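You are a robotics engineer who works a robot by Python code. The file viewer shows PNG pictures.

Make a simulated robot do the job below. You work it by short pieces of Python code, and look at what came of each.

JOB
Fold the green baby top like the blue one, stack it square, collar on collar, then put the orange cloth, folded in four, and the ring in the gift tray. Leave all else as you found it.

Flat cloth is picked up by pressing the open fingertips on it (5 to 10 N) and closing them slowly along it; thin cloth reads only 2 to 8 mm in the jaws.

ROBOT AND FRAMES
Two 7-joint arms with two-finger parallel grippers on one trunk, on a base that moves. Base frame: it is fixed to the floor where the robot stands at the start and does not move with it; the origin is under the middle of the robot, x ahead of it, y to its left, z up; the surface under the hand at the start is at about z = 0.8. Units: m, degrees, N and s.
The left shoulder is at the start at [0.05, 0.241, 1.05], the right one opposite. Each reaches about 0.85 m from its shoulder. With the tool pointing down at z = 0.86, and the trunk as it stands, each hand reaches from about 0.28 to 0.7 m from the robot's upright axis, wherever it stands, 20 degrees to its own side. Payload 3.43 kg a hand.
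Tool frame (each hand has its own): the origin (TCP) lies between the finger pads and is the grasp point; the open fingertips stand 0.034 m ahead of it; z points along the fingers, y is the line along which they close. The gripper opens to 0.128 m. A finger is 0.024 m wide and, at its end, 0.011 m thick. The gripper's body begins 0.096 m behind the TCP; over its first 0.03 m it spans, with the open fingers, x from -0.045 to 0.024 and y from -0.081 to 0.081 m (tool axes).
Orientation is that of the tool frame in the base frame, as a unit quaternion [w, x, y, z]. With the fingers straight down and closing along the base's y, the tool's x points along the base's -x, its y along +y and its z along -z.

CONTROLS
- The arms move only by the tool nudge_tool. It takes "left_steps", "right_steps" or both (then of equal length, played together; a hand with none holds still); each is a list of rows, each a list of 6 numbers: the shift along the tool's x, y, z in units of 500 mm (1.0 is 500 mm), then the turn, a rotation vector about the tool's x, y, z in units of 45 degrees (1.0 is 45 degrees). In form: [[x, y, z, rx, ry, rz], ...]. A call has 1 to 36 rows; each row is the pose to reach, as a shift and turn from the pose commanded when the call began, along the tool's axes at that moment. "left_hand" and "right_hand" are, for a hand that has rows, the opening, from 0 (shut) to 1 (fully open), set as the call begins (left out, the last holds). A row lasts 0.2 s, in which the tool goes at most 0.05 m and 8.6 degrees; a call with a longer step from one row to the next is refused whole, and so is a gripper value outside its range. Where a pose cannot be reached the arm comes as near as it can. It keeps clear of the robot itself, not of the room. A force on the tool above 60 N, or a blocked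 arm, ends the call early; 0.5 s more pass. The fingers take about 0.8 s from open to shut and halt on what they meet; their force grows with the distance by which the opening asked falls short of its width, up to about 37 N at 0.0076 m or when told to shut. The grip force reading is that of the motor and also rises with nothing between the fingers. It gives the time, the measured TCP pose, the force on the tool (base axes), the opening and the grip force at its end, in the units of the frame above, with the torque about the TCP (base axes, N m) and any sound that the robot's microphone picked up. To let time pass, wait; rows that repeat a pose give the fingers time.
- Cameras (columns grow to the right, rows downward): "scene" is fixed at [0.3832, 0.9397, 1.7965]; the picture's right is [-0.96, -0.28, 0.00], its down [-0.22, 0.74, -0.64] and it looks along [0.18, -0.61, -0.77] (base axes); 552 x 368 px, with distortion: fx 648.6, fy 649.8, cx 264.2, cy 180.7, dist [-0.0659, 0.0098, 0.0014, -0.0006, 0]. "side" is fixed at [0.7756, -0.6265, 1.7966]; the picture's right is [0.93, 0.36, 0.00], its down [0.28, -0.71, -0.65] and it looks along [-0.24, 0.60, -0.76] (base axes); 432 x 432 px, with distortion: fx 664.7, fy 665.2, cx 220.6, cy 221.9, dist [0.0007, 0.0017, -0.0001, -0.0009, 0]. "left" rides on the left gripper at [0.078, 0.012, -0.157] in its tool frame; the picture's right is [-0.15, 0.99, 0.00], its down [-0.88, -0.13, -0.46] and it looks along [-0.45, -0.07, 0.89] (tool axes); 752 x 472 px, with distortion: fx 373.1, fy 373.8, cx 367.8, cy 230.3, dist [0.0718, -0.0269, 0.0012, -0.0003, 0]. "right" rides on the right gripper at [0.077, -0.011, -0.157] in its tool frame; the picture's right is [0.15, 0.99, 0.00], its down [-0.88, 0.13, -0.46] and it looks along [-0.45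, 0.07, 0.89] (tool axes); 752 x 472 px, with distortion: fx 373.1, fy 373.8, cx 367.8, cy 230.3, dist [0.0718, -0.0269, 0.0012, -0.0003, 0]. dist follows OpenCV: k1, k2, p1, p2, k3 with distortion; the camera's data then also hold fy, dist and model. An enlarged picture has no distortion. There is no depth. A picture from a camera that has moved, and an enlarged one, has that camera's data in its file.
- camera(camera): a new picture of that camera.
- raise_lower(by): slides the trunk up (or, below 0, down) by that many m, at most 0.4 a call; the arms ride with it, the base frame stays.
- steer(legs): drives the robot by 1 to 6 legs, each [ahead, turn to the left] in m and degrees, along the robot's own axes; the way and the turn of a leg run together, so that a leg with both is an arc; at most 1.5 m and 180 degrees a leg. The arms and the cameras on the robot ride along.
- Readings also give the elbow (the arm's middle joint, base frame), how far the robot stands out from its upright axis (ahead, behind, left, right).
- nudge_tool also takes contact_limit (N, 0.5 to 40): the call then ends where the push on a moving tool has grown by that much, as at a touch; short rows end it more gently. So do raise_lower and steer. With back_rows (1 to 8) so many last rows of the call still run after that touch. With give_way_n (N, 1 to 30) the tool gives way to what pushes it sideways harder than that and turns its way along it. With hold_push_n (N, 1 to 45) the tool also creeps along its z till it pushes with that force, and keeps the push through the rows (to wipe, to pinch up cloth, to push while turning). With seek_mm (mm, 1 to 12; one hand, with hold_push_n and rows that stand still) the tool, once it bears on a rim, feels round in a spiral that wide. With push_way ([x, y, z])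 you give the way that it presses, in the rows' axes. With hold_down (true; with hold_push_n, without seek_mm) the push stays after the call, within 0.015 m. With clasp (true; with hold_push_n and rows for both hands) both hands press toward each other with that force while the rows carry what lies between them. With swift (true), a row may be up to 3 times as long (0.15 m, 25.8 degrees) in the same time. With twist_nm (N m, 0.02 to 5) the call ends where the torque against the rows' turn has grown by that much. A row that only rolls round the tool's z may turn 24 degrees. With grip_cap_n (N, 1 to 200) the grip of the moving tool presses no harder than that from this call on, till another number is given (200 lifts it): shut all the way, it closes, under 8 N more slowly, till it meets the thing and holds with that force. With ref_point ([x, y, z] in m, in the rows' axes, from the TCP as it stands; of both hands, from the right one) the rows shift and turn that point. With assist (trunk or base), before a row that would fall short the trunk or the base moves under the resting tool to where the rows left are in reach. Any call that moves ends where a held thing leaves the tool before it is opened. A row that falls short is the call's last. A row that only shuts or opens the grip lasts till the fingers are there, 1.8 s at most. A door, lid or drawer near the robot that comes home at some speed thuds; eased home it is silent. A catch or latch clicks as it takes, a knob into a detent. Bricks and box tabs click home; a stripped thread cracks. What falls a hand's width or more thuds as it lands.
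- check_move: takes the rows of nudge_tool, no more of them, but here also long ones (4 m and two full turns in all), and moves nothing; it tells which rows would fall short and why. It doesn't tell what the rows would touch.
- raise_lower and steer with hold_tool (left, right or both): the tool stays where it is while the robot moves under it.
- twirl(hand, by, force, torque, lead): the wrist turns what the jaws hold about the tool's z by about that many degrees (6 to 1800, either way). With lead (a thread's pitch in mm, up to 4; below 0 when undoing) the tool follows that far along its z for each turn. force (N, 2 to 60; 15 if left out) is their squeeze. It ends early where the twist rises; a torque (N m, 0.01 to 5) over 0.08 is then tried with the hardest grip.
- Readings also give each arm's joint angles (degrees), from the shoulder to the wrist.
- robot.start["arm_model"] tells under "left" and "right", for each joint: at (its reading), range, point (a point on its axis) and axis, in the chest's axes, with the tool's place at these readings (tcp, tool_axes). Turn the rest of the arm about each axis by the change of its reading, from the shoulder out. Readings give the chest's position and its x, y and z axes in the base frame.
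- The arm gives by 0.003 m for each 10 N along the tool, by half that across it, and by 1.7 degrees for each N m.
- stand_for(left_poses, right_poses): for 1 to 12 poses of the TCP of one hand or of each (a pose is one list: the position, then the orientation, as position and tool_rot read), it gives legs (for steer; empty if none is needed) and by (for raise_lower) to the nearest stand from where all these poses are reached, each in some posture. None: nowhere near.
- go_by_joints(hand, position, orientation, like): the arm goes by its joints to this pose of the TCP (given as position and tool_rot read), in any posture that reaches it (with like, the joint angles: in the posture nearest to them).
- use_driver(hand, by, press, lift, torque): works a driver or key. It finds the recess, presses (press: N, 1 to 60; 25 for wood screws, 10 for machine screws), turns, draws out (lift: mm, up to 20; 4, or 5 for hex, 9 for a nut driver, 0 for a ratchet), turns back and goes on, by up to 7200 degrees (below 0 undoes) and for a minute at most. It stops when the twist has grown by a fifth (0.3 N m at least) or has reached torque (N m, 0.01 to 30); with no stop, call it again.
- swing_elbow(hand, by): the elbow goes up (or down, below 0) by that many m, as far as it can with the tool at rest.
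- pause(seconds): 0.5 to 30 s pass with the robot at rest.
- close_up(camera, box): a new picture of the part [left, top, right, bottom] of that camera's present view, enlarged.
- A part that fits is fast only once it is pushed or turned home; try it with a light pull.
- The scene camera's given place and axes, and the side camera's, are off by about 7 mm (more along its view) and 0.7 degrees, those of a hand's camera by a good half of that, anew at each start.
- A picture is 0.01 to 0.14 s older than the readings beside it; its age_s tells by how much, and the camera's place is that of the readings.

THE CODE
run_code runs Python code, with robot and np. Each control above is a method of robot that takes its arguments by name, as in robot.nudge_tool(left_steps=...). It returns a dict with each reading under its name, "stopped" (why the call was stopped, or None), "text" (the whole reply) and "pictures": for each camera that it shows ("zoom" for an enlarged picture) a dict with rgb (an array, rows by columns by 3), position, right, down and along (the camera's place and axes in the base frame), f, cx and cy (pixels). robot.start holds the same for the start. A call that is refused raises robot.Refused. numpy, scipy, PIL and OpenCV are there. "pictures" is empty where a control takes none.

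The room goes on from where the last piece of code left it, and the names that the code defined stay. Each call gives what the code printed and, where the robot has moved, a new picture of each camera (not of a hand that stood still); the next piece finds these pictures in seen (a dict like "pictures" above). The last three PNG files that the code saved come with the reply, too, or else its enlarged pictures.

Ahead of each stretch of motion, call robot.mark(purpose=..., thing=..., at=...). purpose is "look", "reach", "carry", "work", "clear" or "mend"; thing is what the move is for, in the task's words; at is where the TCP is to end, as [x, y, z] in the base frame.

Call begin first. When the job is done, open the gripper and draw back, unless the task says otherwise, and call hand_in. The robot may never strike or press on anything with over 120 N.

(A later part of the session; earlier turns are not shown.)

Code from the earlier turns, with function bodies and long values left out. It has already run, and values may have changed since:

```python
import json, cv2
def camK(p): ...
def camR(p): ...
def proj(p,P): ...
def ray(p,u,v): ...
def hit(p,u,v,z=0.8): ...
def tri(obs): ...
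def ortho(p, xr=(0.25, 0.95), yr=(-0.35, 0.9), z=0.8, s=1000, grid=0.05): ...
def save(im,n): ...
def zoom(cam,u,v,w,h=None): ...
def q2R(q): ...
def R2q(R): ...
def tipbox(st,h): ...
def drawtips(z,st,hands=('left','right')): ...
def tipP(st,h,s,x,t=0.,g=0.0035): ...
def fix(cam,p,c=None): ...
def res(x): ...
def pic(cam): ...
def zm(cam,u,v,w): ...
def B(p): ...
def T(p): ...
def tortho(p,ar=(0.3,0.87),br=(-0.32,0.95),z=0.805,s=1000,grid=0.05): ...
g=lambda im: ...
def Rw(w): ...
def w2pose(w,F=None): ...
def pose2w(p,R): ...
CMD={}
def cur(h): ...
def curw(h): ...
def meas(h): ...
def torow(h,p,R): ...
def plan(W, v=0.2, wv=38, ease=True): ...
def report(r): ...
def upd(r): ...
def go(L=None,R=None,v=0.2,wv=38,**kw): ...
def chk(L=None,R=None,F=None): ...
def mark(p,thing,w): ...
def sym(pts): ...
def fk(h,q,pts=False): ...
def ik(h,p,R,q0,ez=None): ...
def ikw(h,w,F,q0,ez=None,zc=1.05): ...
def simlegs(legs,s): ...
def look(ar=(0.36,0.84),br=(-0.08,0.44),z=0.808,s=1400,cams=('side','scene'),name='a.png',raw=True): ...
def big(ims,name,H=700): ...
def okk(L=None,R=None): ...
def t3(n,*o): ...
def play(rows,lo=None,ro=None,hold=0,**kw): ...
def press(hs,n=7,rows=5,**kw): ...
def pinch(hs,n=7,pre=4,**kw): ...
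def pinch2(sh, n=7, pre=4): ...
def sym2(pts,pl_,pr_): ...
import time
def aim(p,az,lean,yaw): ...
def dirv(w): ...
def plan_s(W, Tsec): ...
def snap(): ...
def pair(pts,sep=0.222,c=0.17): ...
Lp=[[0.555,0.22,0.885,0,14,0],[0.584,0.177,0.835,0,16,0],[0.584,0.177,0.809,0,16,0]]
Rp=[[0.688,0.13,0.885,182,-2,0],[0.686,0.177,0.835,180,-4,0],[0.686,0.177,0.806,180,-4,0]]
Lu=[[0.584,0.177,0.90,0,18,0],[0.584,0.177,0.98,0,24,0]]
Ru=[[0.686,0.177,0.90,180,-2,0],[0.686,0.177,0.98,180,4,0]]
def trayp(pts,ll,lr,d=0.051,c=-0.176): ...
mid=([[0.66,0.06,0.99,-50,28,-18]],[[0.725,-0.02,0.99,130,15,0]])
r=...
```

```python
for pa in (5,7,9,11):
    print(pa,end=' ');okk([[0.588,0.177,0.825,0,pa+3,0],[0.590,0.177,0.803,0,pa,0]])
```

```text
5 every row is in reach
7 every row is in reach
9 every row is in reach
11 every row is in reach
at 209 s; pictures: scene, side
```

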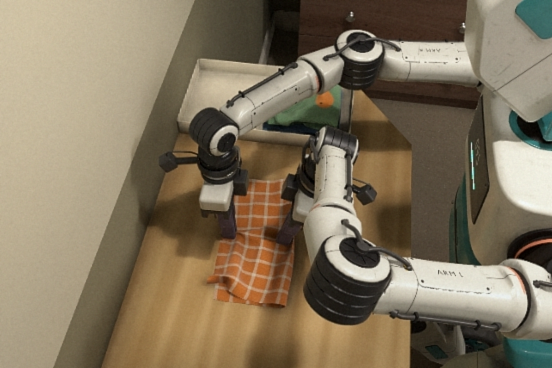

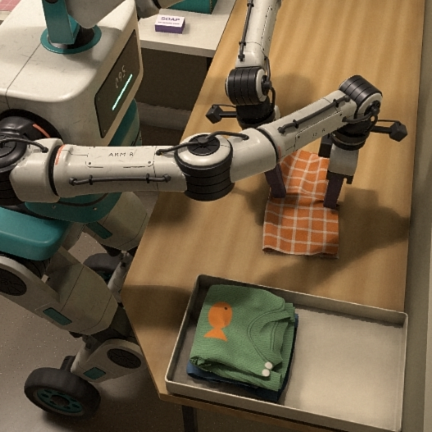

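```python
Lq=[[0.588,0.176,0.826,0,11,0],[0.591,0.175,0.83,0,7,0]]
Rq=[[0.687,0.176,0.81,180,-3.5,0],[0.687,0.176,0.816,180,-3.5,0]]
mark('mend','orange cloth',[0.591,0.175,0.804,0,5,0])
r=go(Lq,Rq,v=0.06,lo=0.05,hold=1)
r=go([[0.592,0.175,0.806,0,5,0]],None,v=0.06)
r=pinch2({'left':(0,0)},n=9)
V=look(cams=('side','scene','left','right'),br=(-0.02,0.38),ar=(0.48,0.78),s=1800,z=0.805)
```

```text
t=210.7 stop=None
 left w=[0.59, 0.175, 0.828, -0.16, 6.445, 0.104] F=[-1.7, 0.9, -0.7] open=0.0505 g=0.0 j=[109, 18, -104, 99, 101, -78, 80]
 right w=[0.687, 0.177, 0.815, -179.939, -3.454, -0.099] F=[-0.6, 1.3, 0.4] open=0.0022 g=36.7 j=[95, -8, -94, 42, 99, -93, -131] 
  left joints allow a turn about the tool's z of: [170.0, -120.0] | right joints allow a turn about the tool's z of: [310.0, -40.0]
t=212.0 stop=None
 left w=[0.592, 0.176, 0.806, -0.16, 5.401, -0.05] F=[-0.5, 0.7, 0.7] open=0.0505 g=0.1 j=[107, 18, -105, 98, 99, -77, 79]
 right w=[0.687, 0.177, 0.814, 179.947, -3.454, -0.096] F=[-0.7, 1.4, 0.4] open=0.0022 g=36.9 j=[95, -8, -94, 42, 99, -93, -131] 
  left joints allow a turn about the tool's z of: [250.0, -120.0]
t=213.0 stop=None
 left w=[0.593, 0.176, 0.803, -0.16, 5.401, -0.05] F=[-0.4, 2.7, 8.7] open=0.0505 g=0.0 j=[106, 17, -105, 98, 99, -77, 79]
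 right w=[0.687, 0.177, 0.815, 179.947, -3.454, -0.096] F=[-0.4, 1.8, 0.8] open=0.0022 g=36.9 j=[95, -8, -94, 42, 99, -93, -131] 
  left_mean force: [-0.85, 1.8, 5.9] | right_mean force: [-0.75, 1.52, 0.65] | left joints allow a turn about the tool's z of: [250.0, -90.0]
t=216.0 stop=None
 left w=[0.594, 0.174, 0.803, -0.045, 5.515, -0.053] F=[-0.8, 1.1, 9.2] open=0.0032 g=32.7 j=[106, 17, -105, 98, 98, -77, 80]
 right w=[0.686, 0.177, 0.815, 179.947, -3.454, -0.096] F=[-1.1, 1.3, 0.9] open=0.0022 g=37.1 j=[95, -8, -94, 43, 99, -93, -131] 
  left_mean force: [-0.22, 0.16, 9.22] | right_mean force: [-1.28, 1.16, 0.94] | left joints allow a turn about the tool's z of: [250.0, -90.0]
at 216 s; pictures: scene, right, left, side, a.png
```

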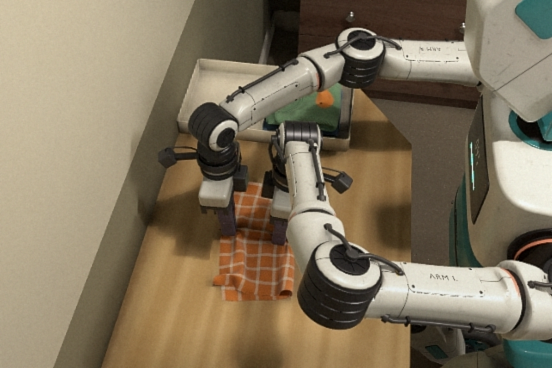

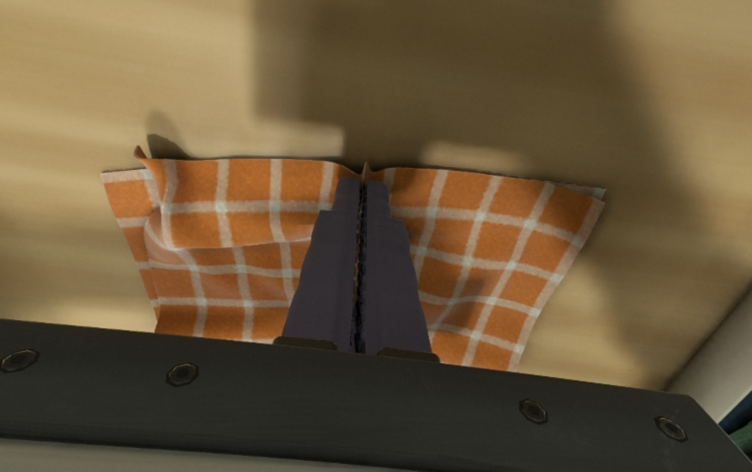

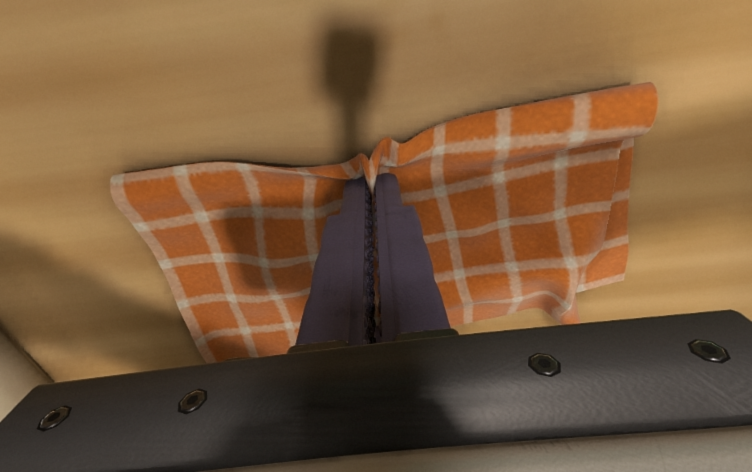

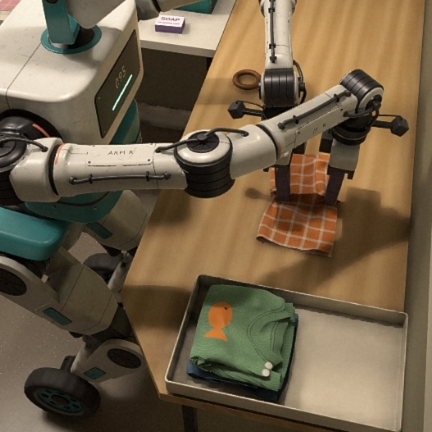

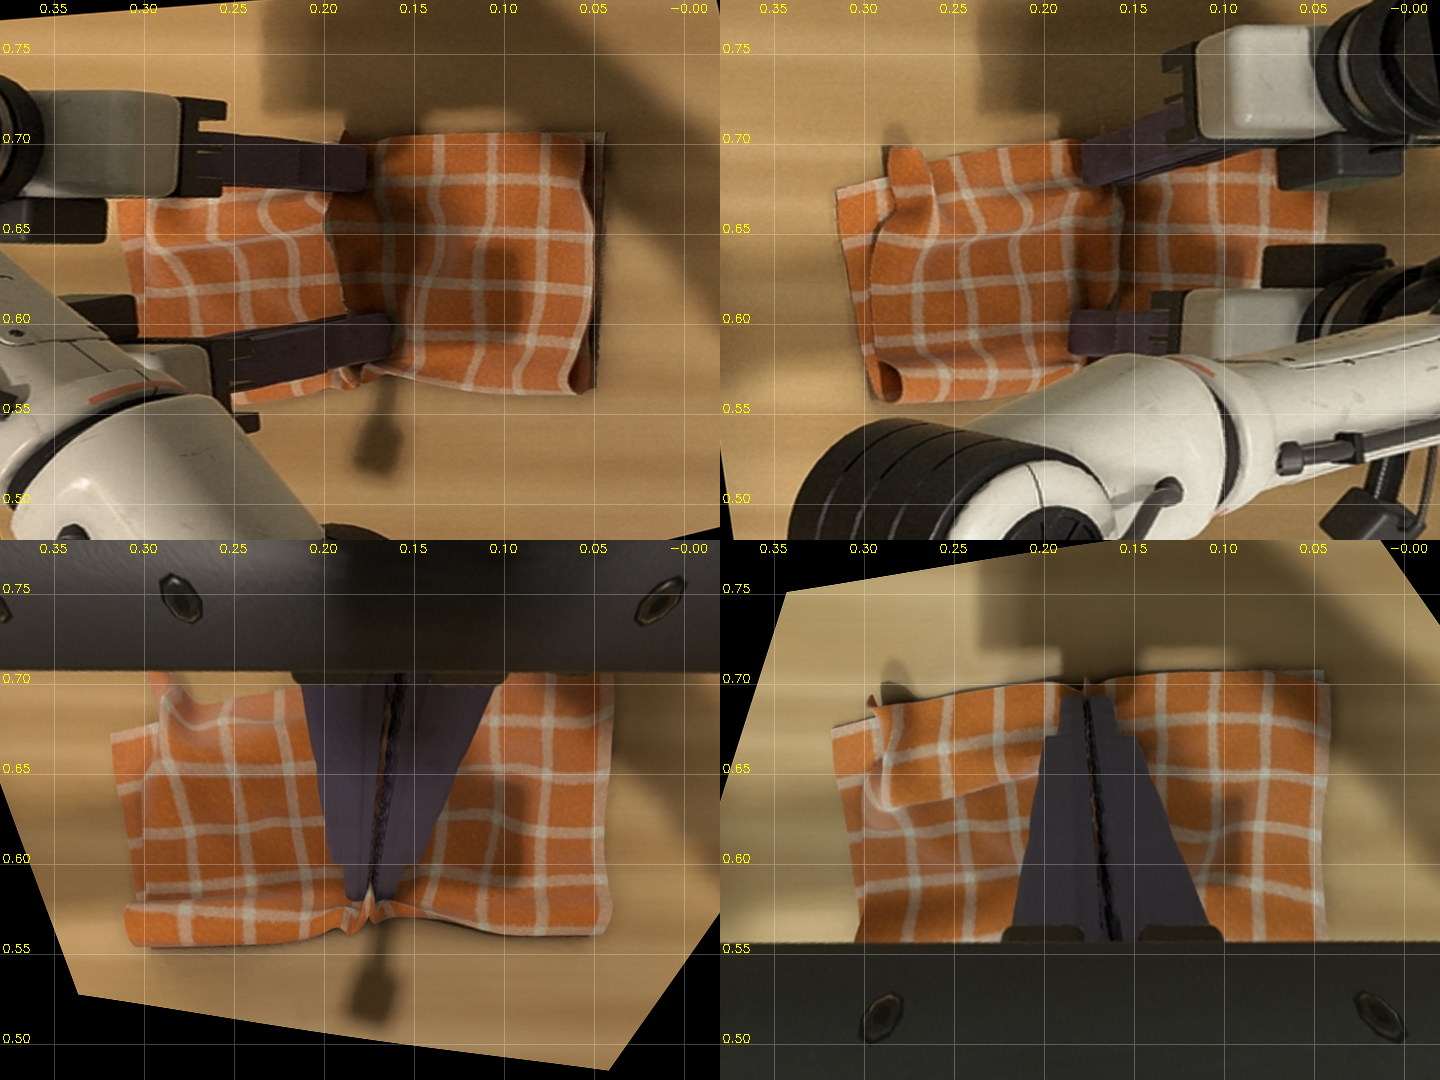

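```python
mark('work','orange cloth',[0.592,0.175,0.85,0,8,0])
r=go([[0.592,0.175,0.848,0,8,0]],[[0.686,0.177,0.86,180,-3,0]],v=0.06)
big([zm('side',310,200,110)['rgb'],zm('scene',245,235,170)['rgb']],'b.png',600)
save(zm('right',360,180,520)['rgb'],'a.png')
```

```text
t=217.7 stop=None
 left w=[0.592, 0.176, 0.846, -0.037, 7.601, 0.143] F=[1.6, 0.8, -0.7] open=0.0032 g=32.0 j=[110, 18, -102, 100, 100, -81, 80]
 right w=[0.687, 0.177, 0.859, -179.939, -3.568, -0.091] F=[-1.8, 1.4, -0.1] open=0.0022 g=36.8 j=[99, -9, -91, 40, 100, -98, -132] 
  left joints allow a turn about the tool's z of: [250.0, -90.0] | right joints allow a turn about the tool's z of: [310.0, -40.0]
at 218 s; pictures: scene, right, left, side, b.png, a.png
```

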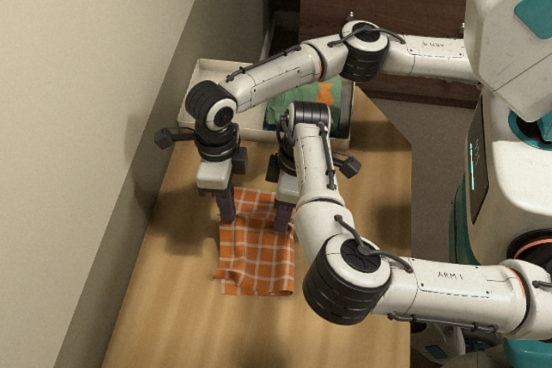

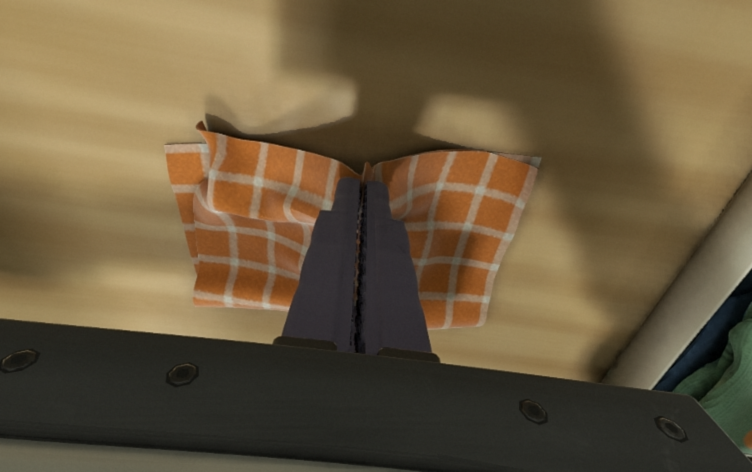

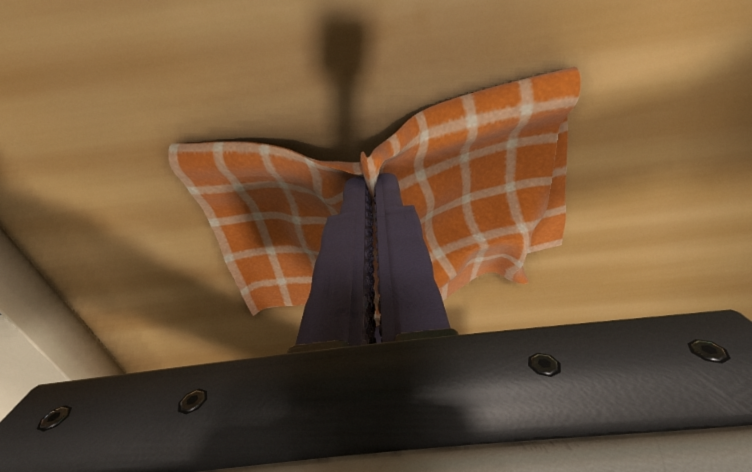

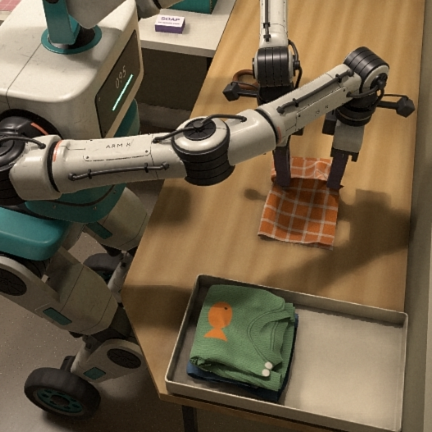

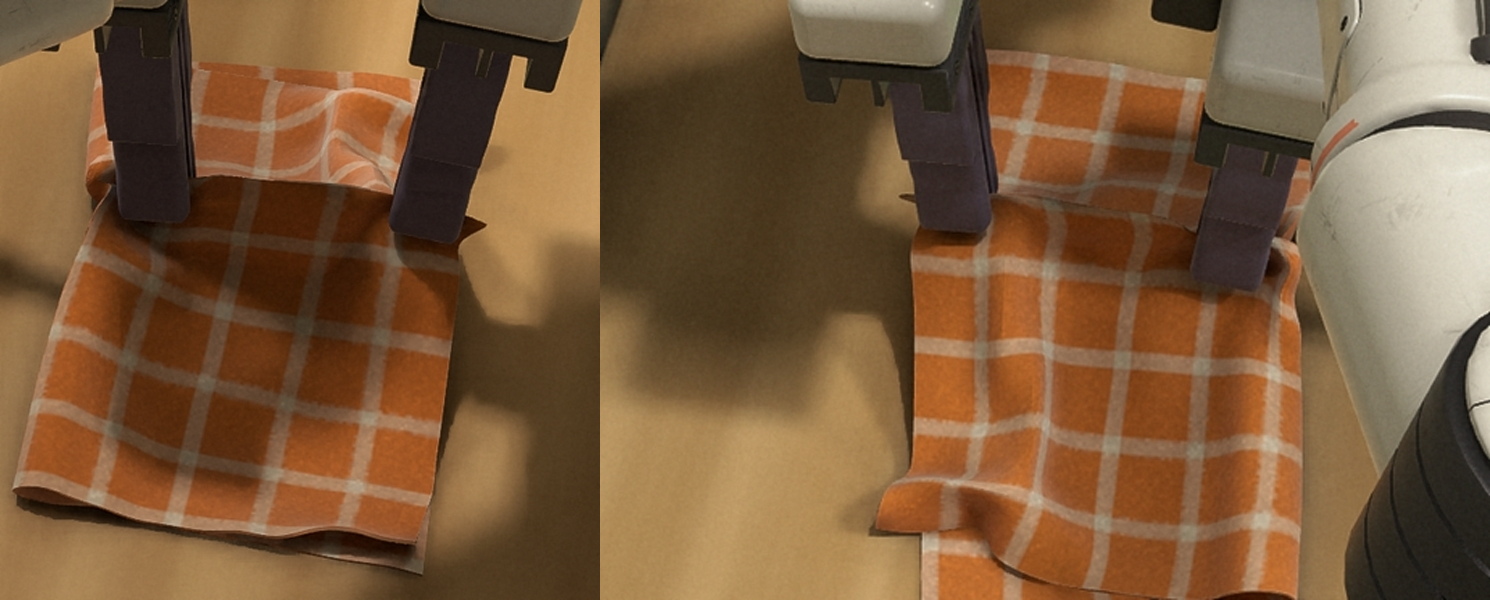

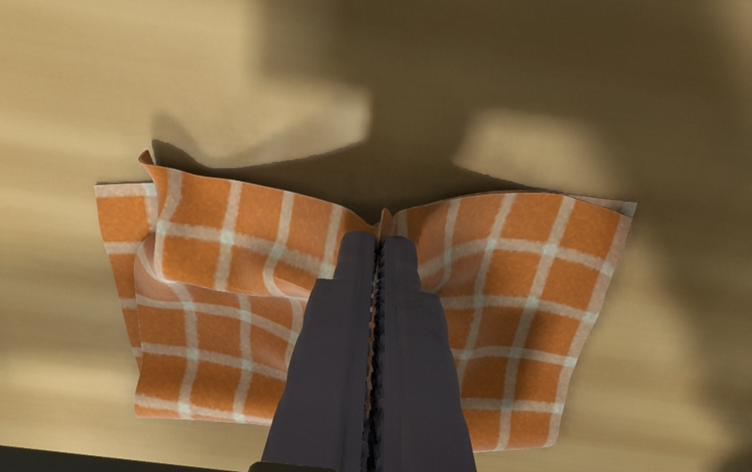

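```python
def pairpose(m,ang,z,leanL,leanR,common=(0,0),D=0.096,dz=0.012):
    # ang: direction from the left hand to the right hand (deg); leans point toward the other hand
    u=np.array([np.cos(np.radians(ang)),np.sin(np.radians(ang))]);m=np.array(m);cm=np.array(common,float)
    l=np.r_[m-u*D/2,z-dz/2,ang,cm+u*leanL];r_=np.r_[m+u*D/2,z+dz/2,180+ang,cm-u*leanR];return l,r_
PP=[pairpose((0.64,0.176),0,0.92,12,3),pairpose((0.645,0.17),-8,0.975,13,4,(6,0)),pairpose((0.67,0.09),-45,0.995,14,4,(18,0)),pairpose((0.70,0.0),-77,1.0,16,4,(28,-2))]
L=[p[0] for p in PP];R=[p[1] for p in PP]
if okk(L,R):
    mark('carry','orange cloth',[0.69,-0.125,0.815,-90,15,-24])
    r=go(L,R,v=0.1,wv=30)
    time.sleep(1)
    big([zm('side',330,220,190)['rgb'],zm('scene',230,150,260)['rgb']],'b.png',600)
```

```text
every row is in reach
t=222.2 stop=None
 left w=[0.689, 0.047, 0.994, -76.919, 32.013, -17.688] F=[-2.2, -1.6, 1.0] open=0.0031 g=32.0 j=[116, 9, -92, 87, 86, -71, 7]
 right w=[0.71, -0.047, 1.005, 103.178, 27.076, 2.323] F=[-1.0, 1.8, 0.2] open=0.0020 g=37.1 j=[116, 41, -91, 94, 91, -87, -51] 
  left joints allow a turn about the tool's z of: [170.0, -170.0] | right joints allow a turn about the tool's z of: [220.0, -120.0]
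at 223 s; pictures: scene, right, left, side, b.png
```

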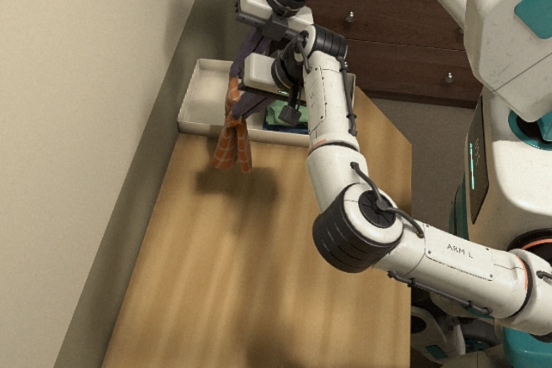

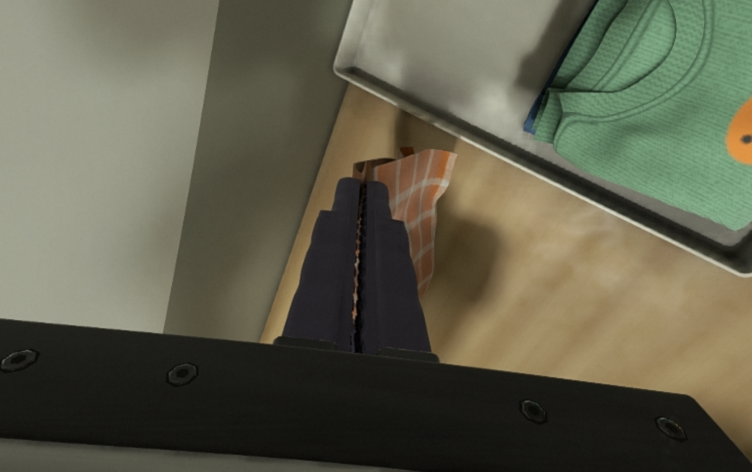

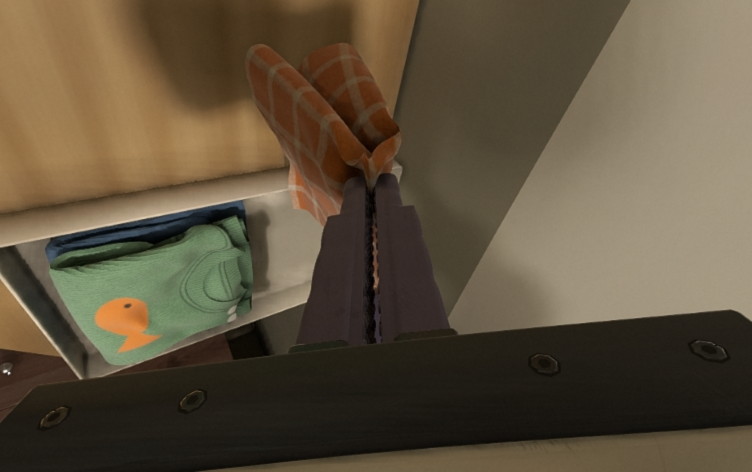

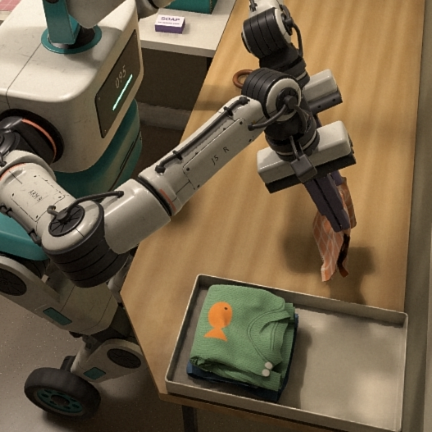

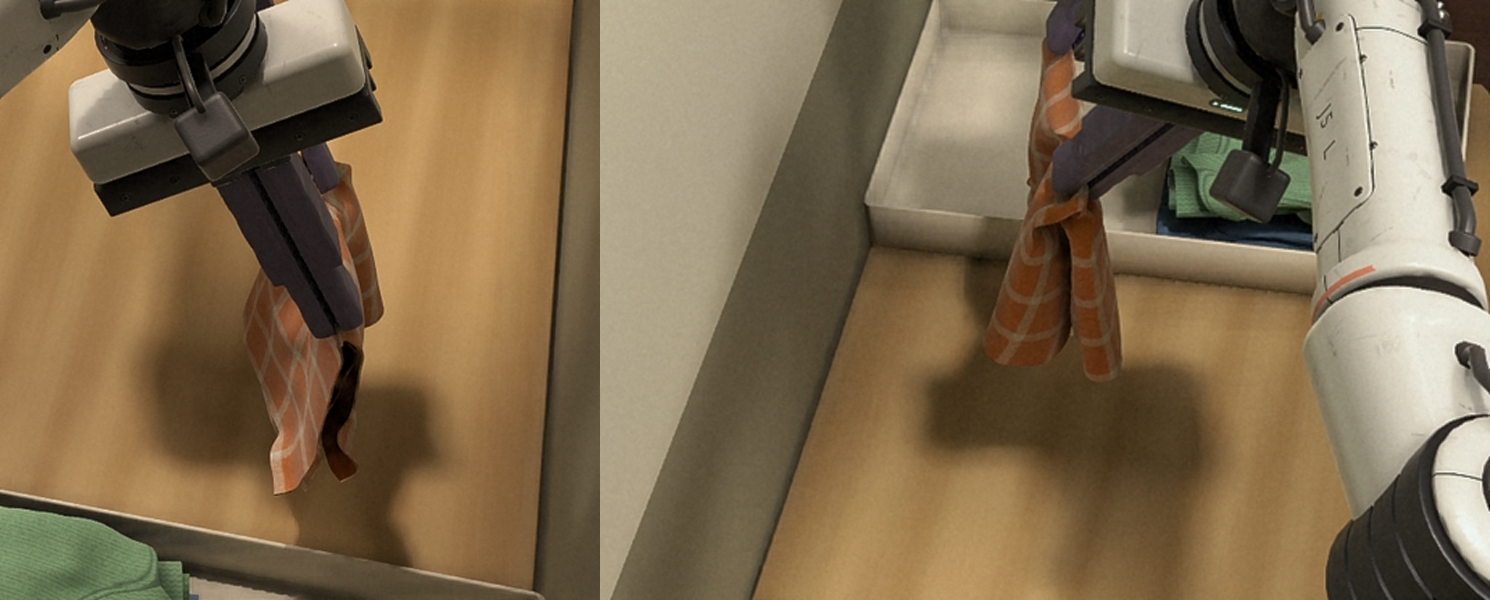

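```python
S=pic('side');C=pic('scene');pl=pic('left');pr=pic('right')
t3('nearR',(S,322,281),(pr,456,153));t3('farR',(S,343,277),(pr,406,148));t3('nearL',(C,245,172),(pl,258,45));t3('farL',(C,221,168),(pl,335,44))
mark('carry','orange cloth',[0.69,-0.125,0.815,-90,15,-24])
r=upd(robot.steer(legs=[[0,-13]],hold_tool='both'));CMD.clear();print(r['robot x, y, heading'])
for ll,lr in [(24,0),(28,-4)]:
    Lt_,Rt_=trayp([(0.81,0.99,38),(0.82,0.945,36),(0.75,0.88,26),(0.69,0.815,15)],ll,lr,d=0.048)
    okk(Lt_,Rt_)
```

```text
nearR [ 0.6962 -0.0668  0.8797] [0.0004, 0.0004]
farR [ 0.7311 -0.055   0.8879] [0.0026, 0.0026]
nearL [0.6708 0.0787 0.8726] [0.0023, 0.0023]
farL [0.7172 0.0835 0.8835] [0.0003, 0.0003]
t=226.2 stop=None
 left w=[0.689, 0.046, 0.994, -77.453, 31.754, -17.837] F=[-0.3, -3.1, 0.4] open=0.0031 g=31.7 j=[119, 26, -95, 100, 85, -75, 15]
 right w=[0.71, -0.048, 1.005, 102.85, 27.349, 1.847] F=[0.5, 0.4, 0.7] open=0.0020 g=37.2 j=[114, 21, -89, 79, 92, -83, -58] 
  
[0.1184, 0.171, -6.2]
every row is in reach
every row is in reach
at 226 s; pictures: scene, side
```

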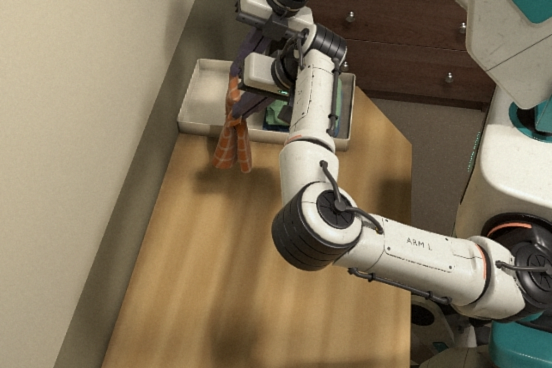

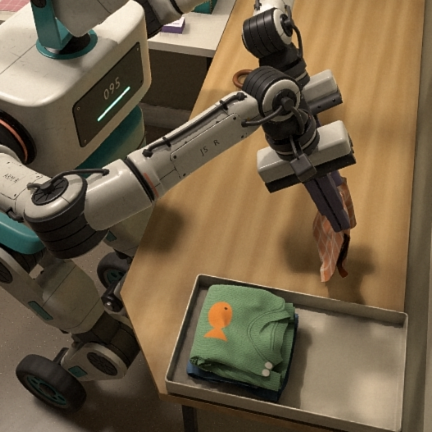

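```python
print(curw('left'),curw('right'))
ims=[zm('side',260,280,300),zm('scene',250,130,280)]
big([i['rgb'] if isinstance(i,dict) else i for i in ims],'b.png',700)
```

```text
[  0.6885   0.0459   0.9939 -77.453   31.754  -17.8367] [  0.7102  -0.0476   1.0053 102.8498  27.3493   1.8471]
at 226 s; pictures: b.png
```

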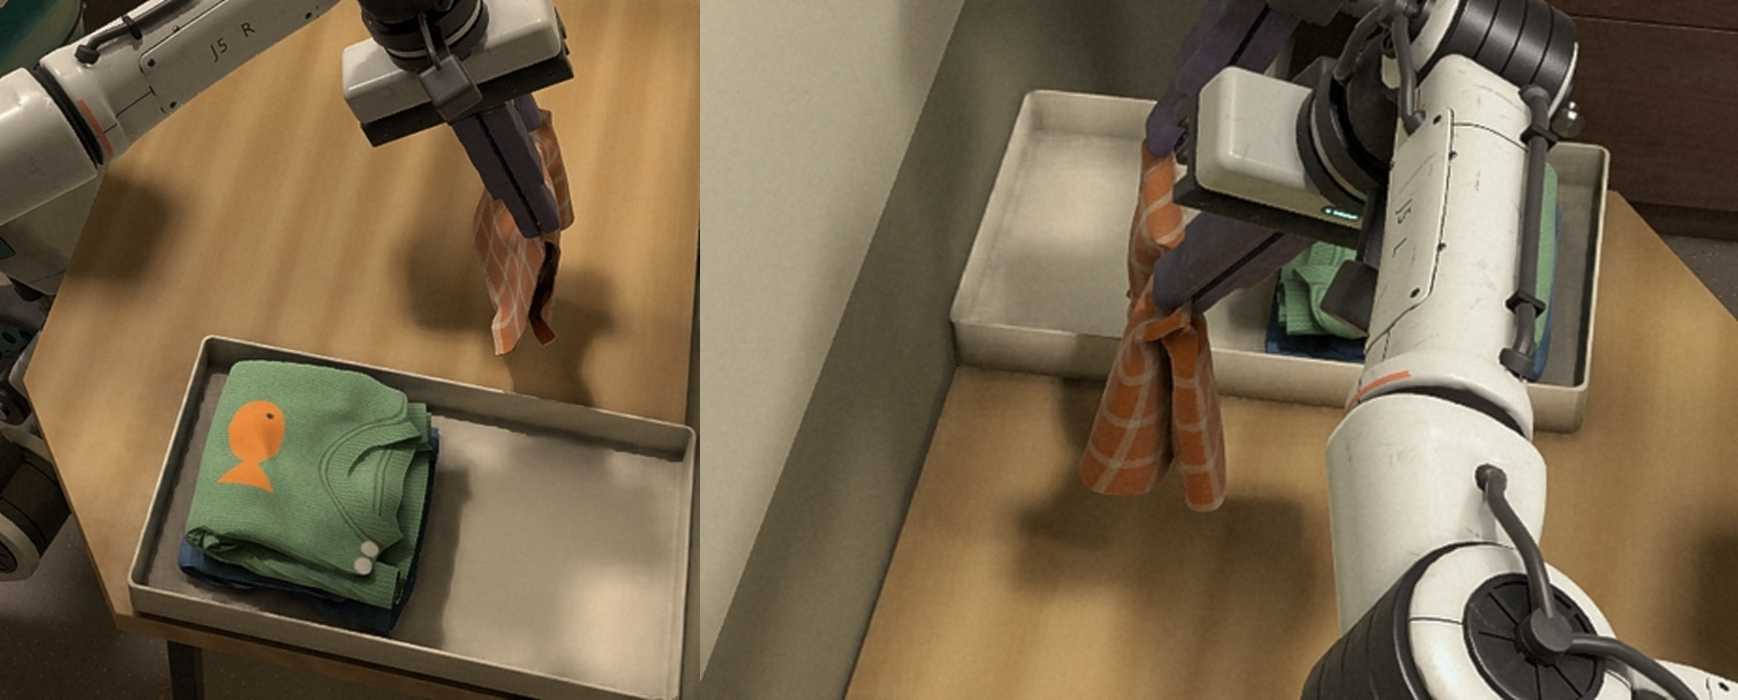

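```python
def tp(a,z,pa,da=0.0,dz=0.012,c=-0.183,d=0.048,ll=24,lr=0):
    return [a,c+d,z,-90,pa,-ll],[a+da,c-d,z+dz,90,pa,lr]
W=[tp(0.775,0.992,36,c=-0.135),tp(0.797,0.968,38)]
Lw=[w[0] for w in W];Rw_=[w[1] for w in W]
rows=plan({'left':Lw,'right':Rw_},0.14,30)
print([round(float(np.linalg.norm(np.array(l[:3])-np.array(r[:3]))),4) for l,r in zip(rows['left'],rows['right'])])
if okk(rows['left'],rows['right']):
    mark('carry','orange cloth',Lw[-1])
    play(rows)
    ims=[zm('side',300,330,260),zm('scene',250,100,220)]
    big([i['rgb'] for i in ims],'b.png',700)
```

```text
[0.0964, 0.0961, 0.0961, 0.0962, 0.0965, 0.0967, 0.0968, 0.0968, 0.0967]
every row is in reach
t=228.9 stop=None
 left w=[0.797, -0.135, 0.968, -90.222, 37.737, -23.946] F=[-2.2, -1.4, 1.8] open=0.0031 g=32.0 j=[106, -8, -97, 49, 78, -60, -12]
 right w=[0.797, -0.231, 0.98, 90.032, 38.045, -0.069] F=[-2.2, 1.1, 0.7] open=0.0020 g=37.0 j=[105, 32, -89, 64, 86, -67, -70] 
  left joints allow a turn about the tool's z of: [160.0, -190.0] | right joints allow a turn about the tool's z of: [240.0, -100.0]
at 229 s; pictures: scene, right, left, side, b.png
```

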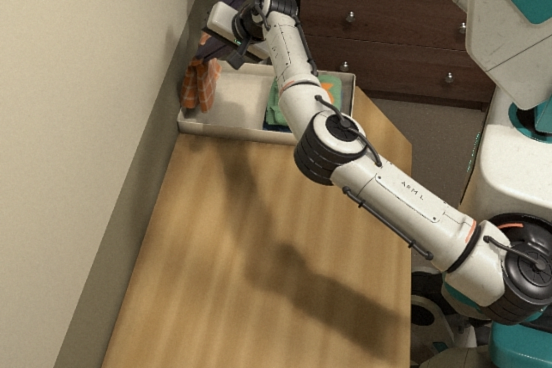

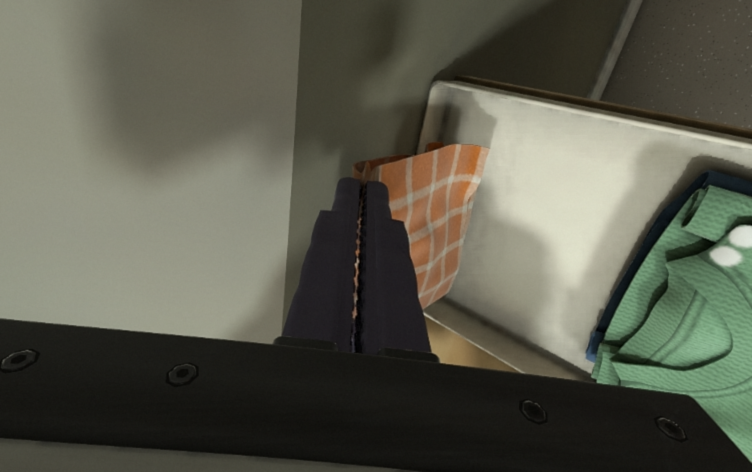

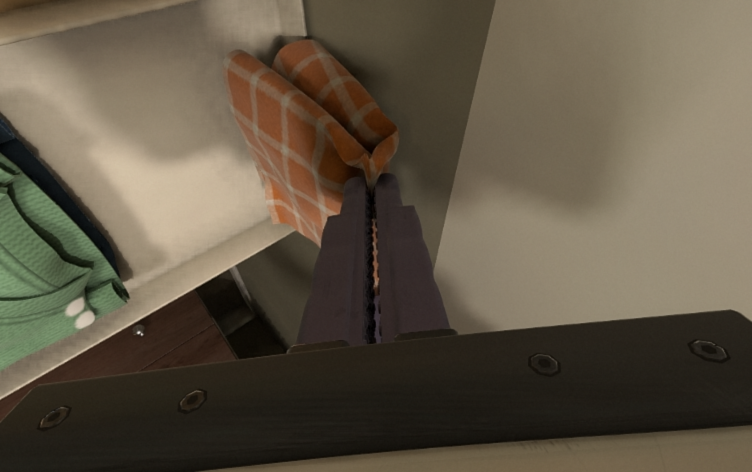

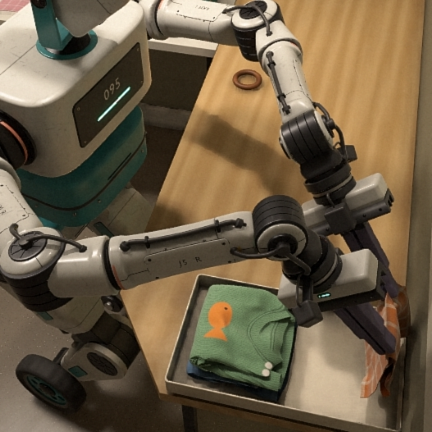

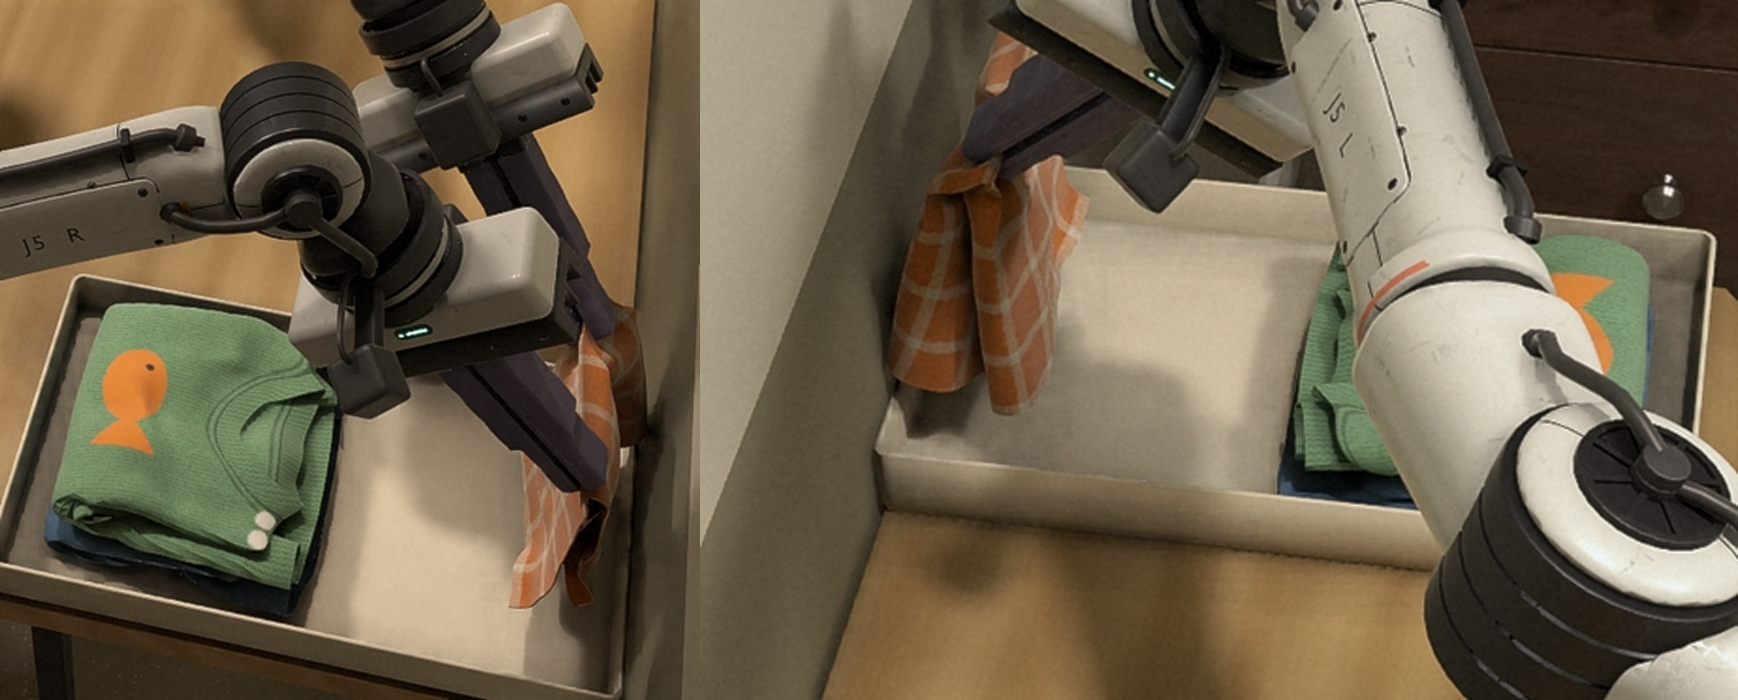

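```python
pl=pic('left');pr=pic('right');sc=zm('scene',200,90,110);sd=zm('side',385,350,120)
zl=zm('left',300,110,300);zr=zm('right',420,200,300)
print(sc['rgb'].shape,sd['rgb'].shape,zl['rgb'].shape,zr['rgb'].shape)
save(sc['rgb'],'a.png');save(zl['rgb'],'b.png');save(np.hstack([cv2.resize(sd['rgb'],None,fx=1,fy=1)]),'c.png')
```

```text
(372, 552, 3) (432, 432, 3) (472, 752, 3) (472, 752, 3)
at 230 s; pictures: a.png, b.png, c.png
```

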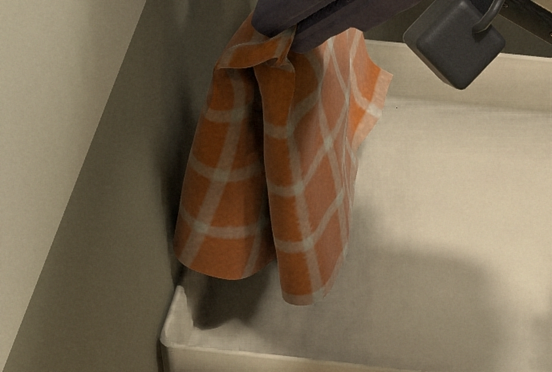

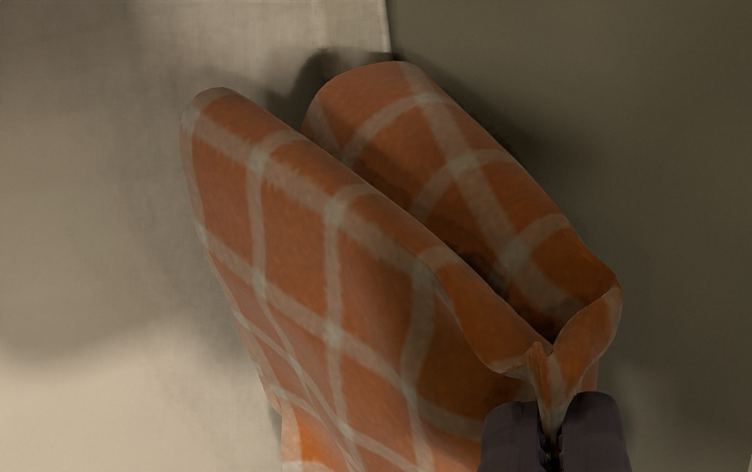

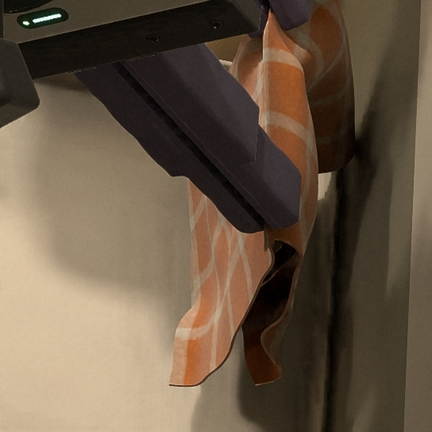

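```python
t3('near-left bottom',(sc,300,304),(zl,214,88))
t3('far-left bottom',(sc,222,278),(zl,375,62))
t3('far-left bottom outer',(sc,178,260),(sd,350,160))
t3('near-right bottom',(sc,392,74),(sd,170,385),(pr,489,148))
for z in (0.84,0.85,0.86): print(z,T(hit(sd,279,375,z)),T(hit(sd,256,385,z)))
# tray inner far wall
print(T(hit(sc,163,340,0.837)),T(hit(sc,180,287,0.837)),T(hit(zl,388,30,0.837)))
```

```text
near-left bottom [ 0.7901 -0.0967  0.8464] [0.0004, 0.0004]
far-left bottom [ 0.8234 -0.0934  0.8629] [0.0032, 0.0032]
far-left bottom outer [ 0.8485 -0.1162  0.846 ] [0.0013, 0.0013]
near-right bottom [ 0.7802 -0.2473  0.8492] [0.0014, 0.001, 0.0015]
0.84 [ 0.8266 -0.2262  0.84  ] [ 0.8173 -0.2331  0.84  ]
0.85 [ 0.825  -0.2315  0.85  ] [ 0.8158 -0.2383  0.85  ]
0.86 [ 0.8234 -0.2368  0.86  ] [ 0.8143 -0.2435  0.86  ]
[ 0.8452 -0.0762  0.837 ] [ 0.8456 -0.1089  0.837 ] [ 0.8474 -0.1006  0.837 ]
at 230 s; pictures: none, as the robot has not moved
```

```python
c=-0.186
W=[tp(0.780,0.961,38,c=c),tp(0.783,0.944,38,c=c),tp(0.818,0.936,38,c=c),tp(0.823,0.926,38,c=c),tp(0.795,0.914,34,c=c,dz=0.011,da=-0.002),tp(0.755,0.877,26,c=c,dz=0.008,da=-0.005)]
Lw=[w[0] for w in W];Rw_=[w[1] for w in W]
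rows=plan({'left':Lw,'right':Rw_},0.05,20)
print(len(rows['left']))
if okk(rows['left'],rows['right']):
    mark('carry','orange cloth',tp(0.697,0.816,12,c=c)[0])
    play(rows)
    ims=[zm('side',320,340,220),zm('scene',230,100,150)]
    big([i['rgb'] for i in ims],'b.png',700)
```

```text
19
every row is in reach
t=233.7 stop=None
 left w=[0.756, -0.139, 0.877, -89.586, 26.432, -24.265] F=[0.1, 0.2, 1.4] open=0.0031 g=31.4 j=[99, -6, -97, 53, 82, -59, -11]
 right w=[0.75, -0.233, 0.884, 89.705, 25.983, 0.119] F=[-0.5, 1.2, 1.4] open=0.0020 g=36.8 j=[99, 35, -92, 69, 87, -72, -69] 
  left joints allow a turn about the tool's z of: [160.0, -190.0] | right joints allow a turn about the tool's z of: [240.0, -100.0]
at 234 s; pictures: scene, right, left, side, b.png
```

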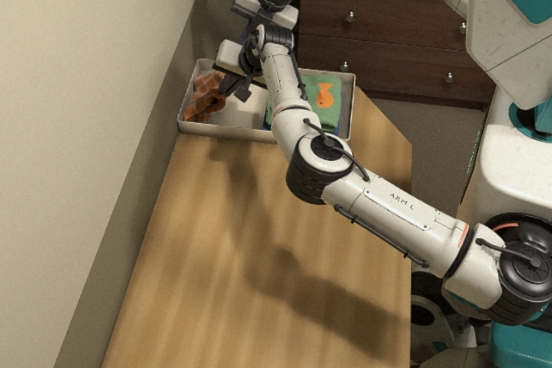

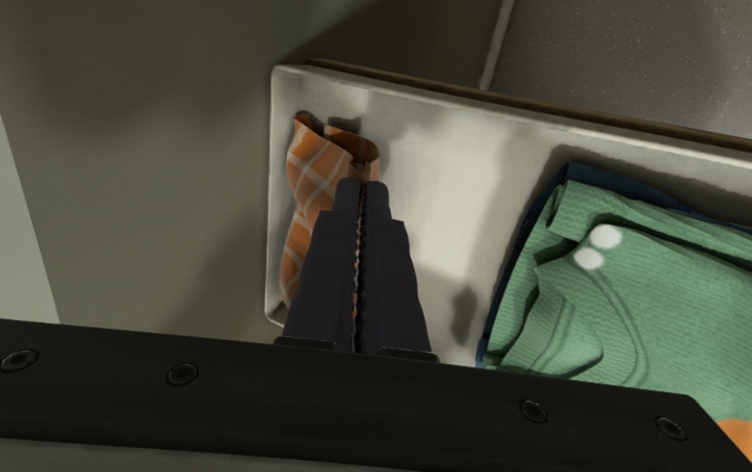

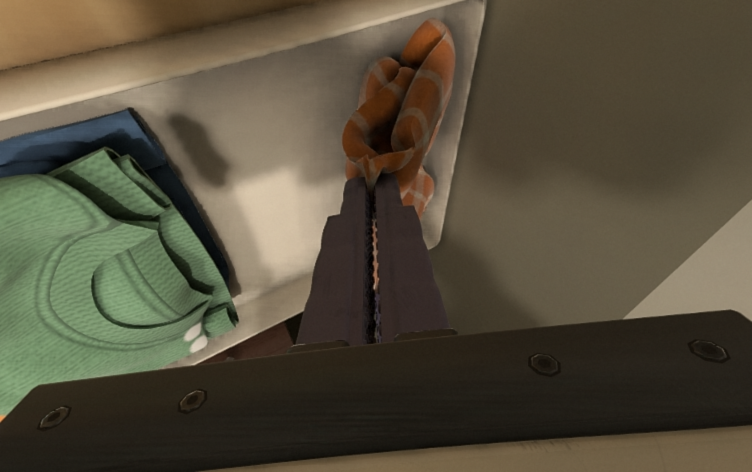

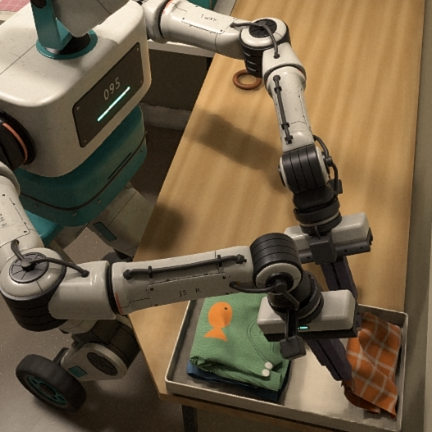

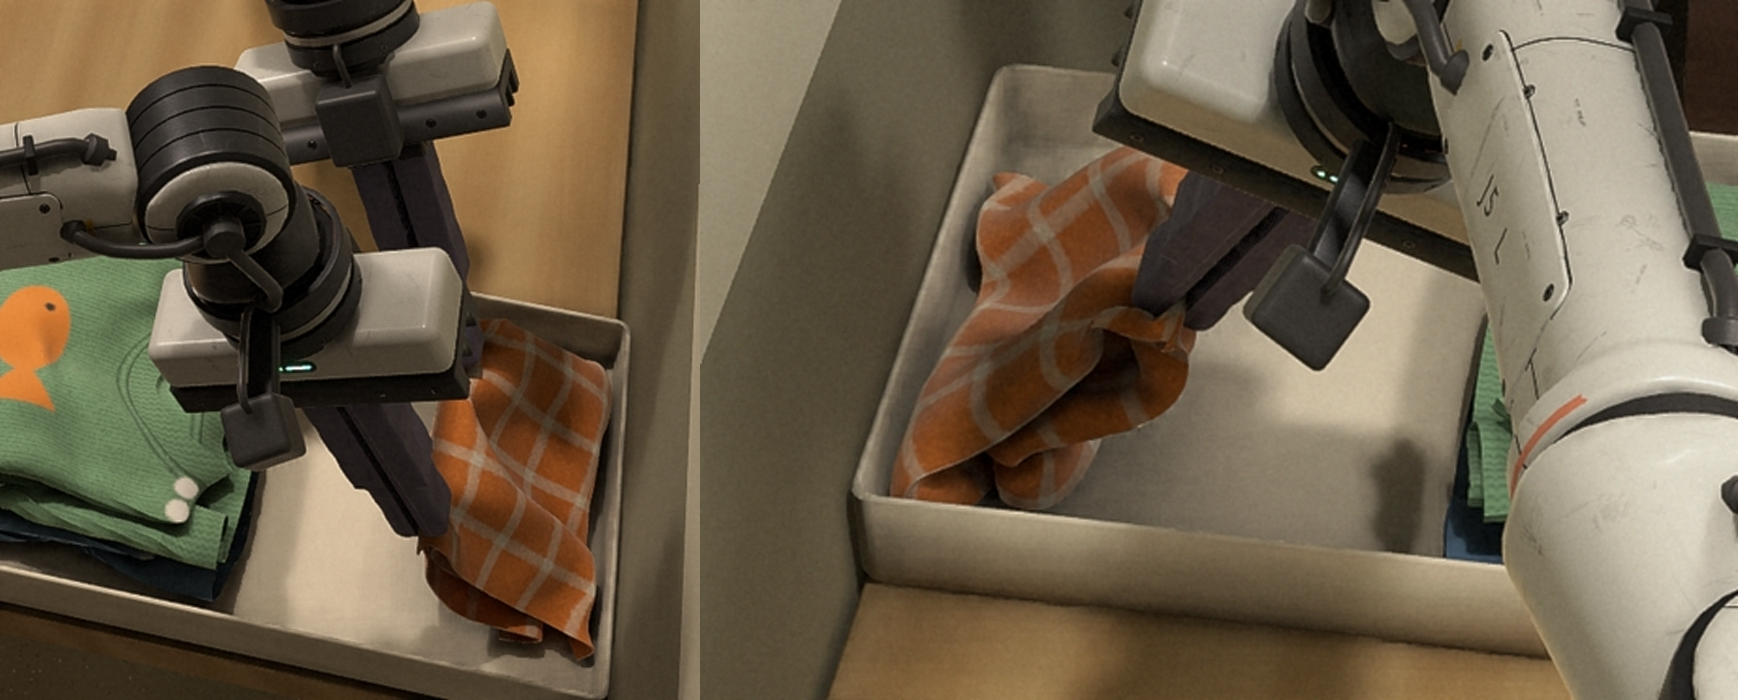

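```python
sc=zm('scene',205,100,92);sd=zm('side',370,370,110)
zl=zm('left',390,115,330);zr=zm('right',335,190,300)
big([sc['rgb'],sd['rgb']],'a.png',700);big([zl['rgb']],'b.png',800);big([zr['rgb']],'c.png',800)
```

```text
at 234 s; pictures: a.png, b.png, c.png
```

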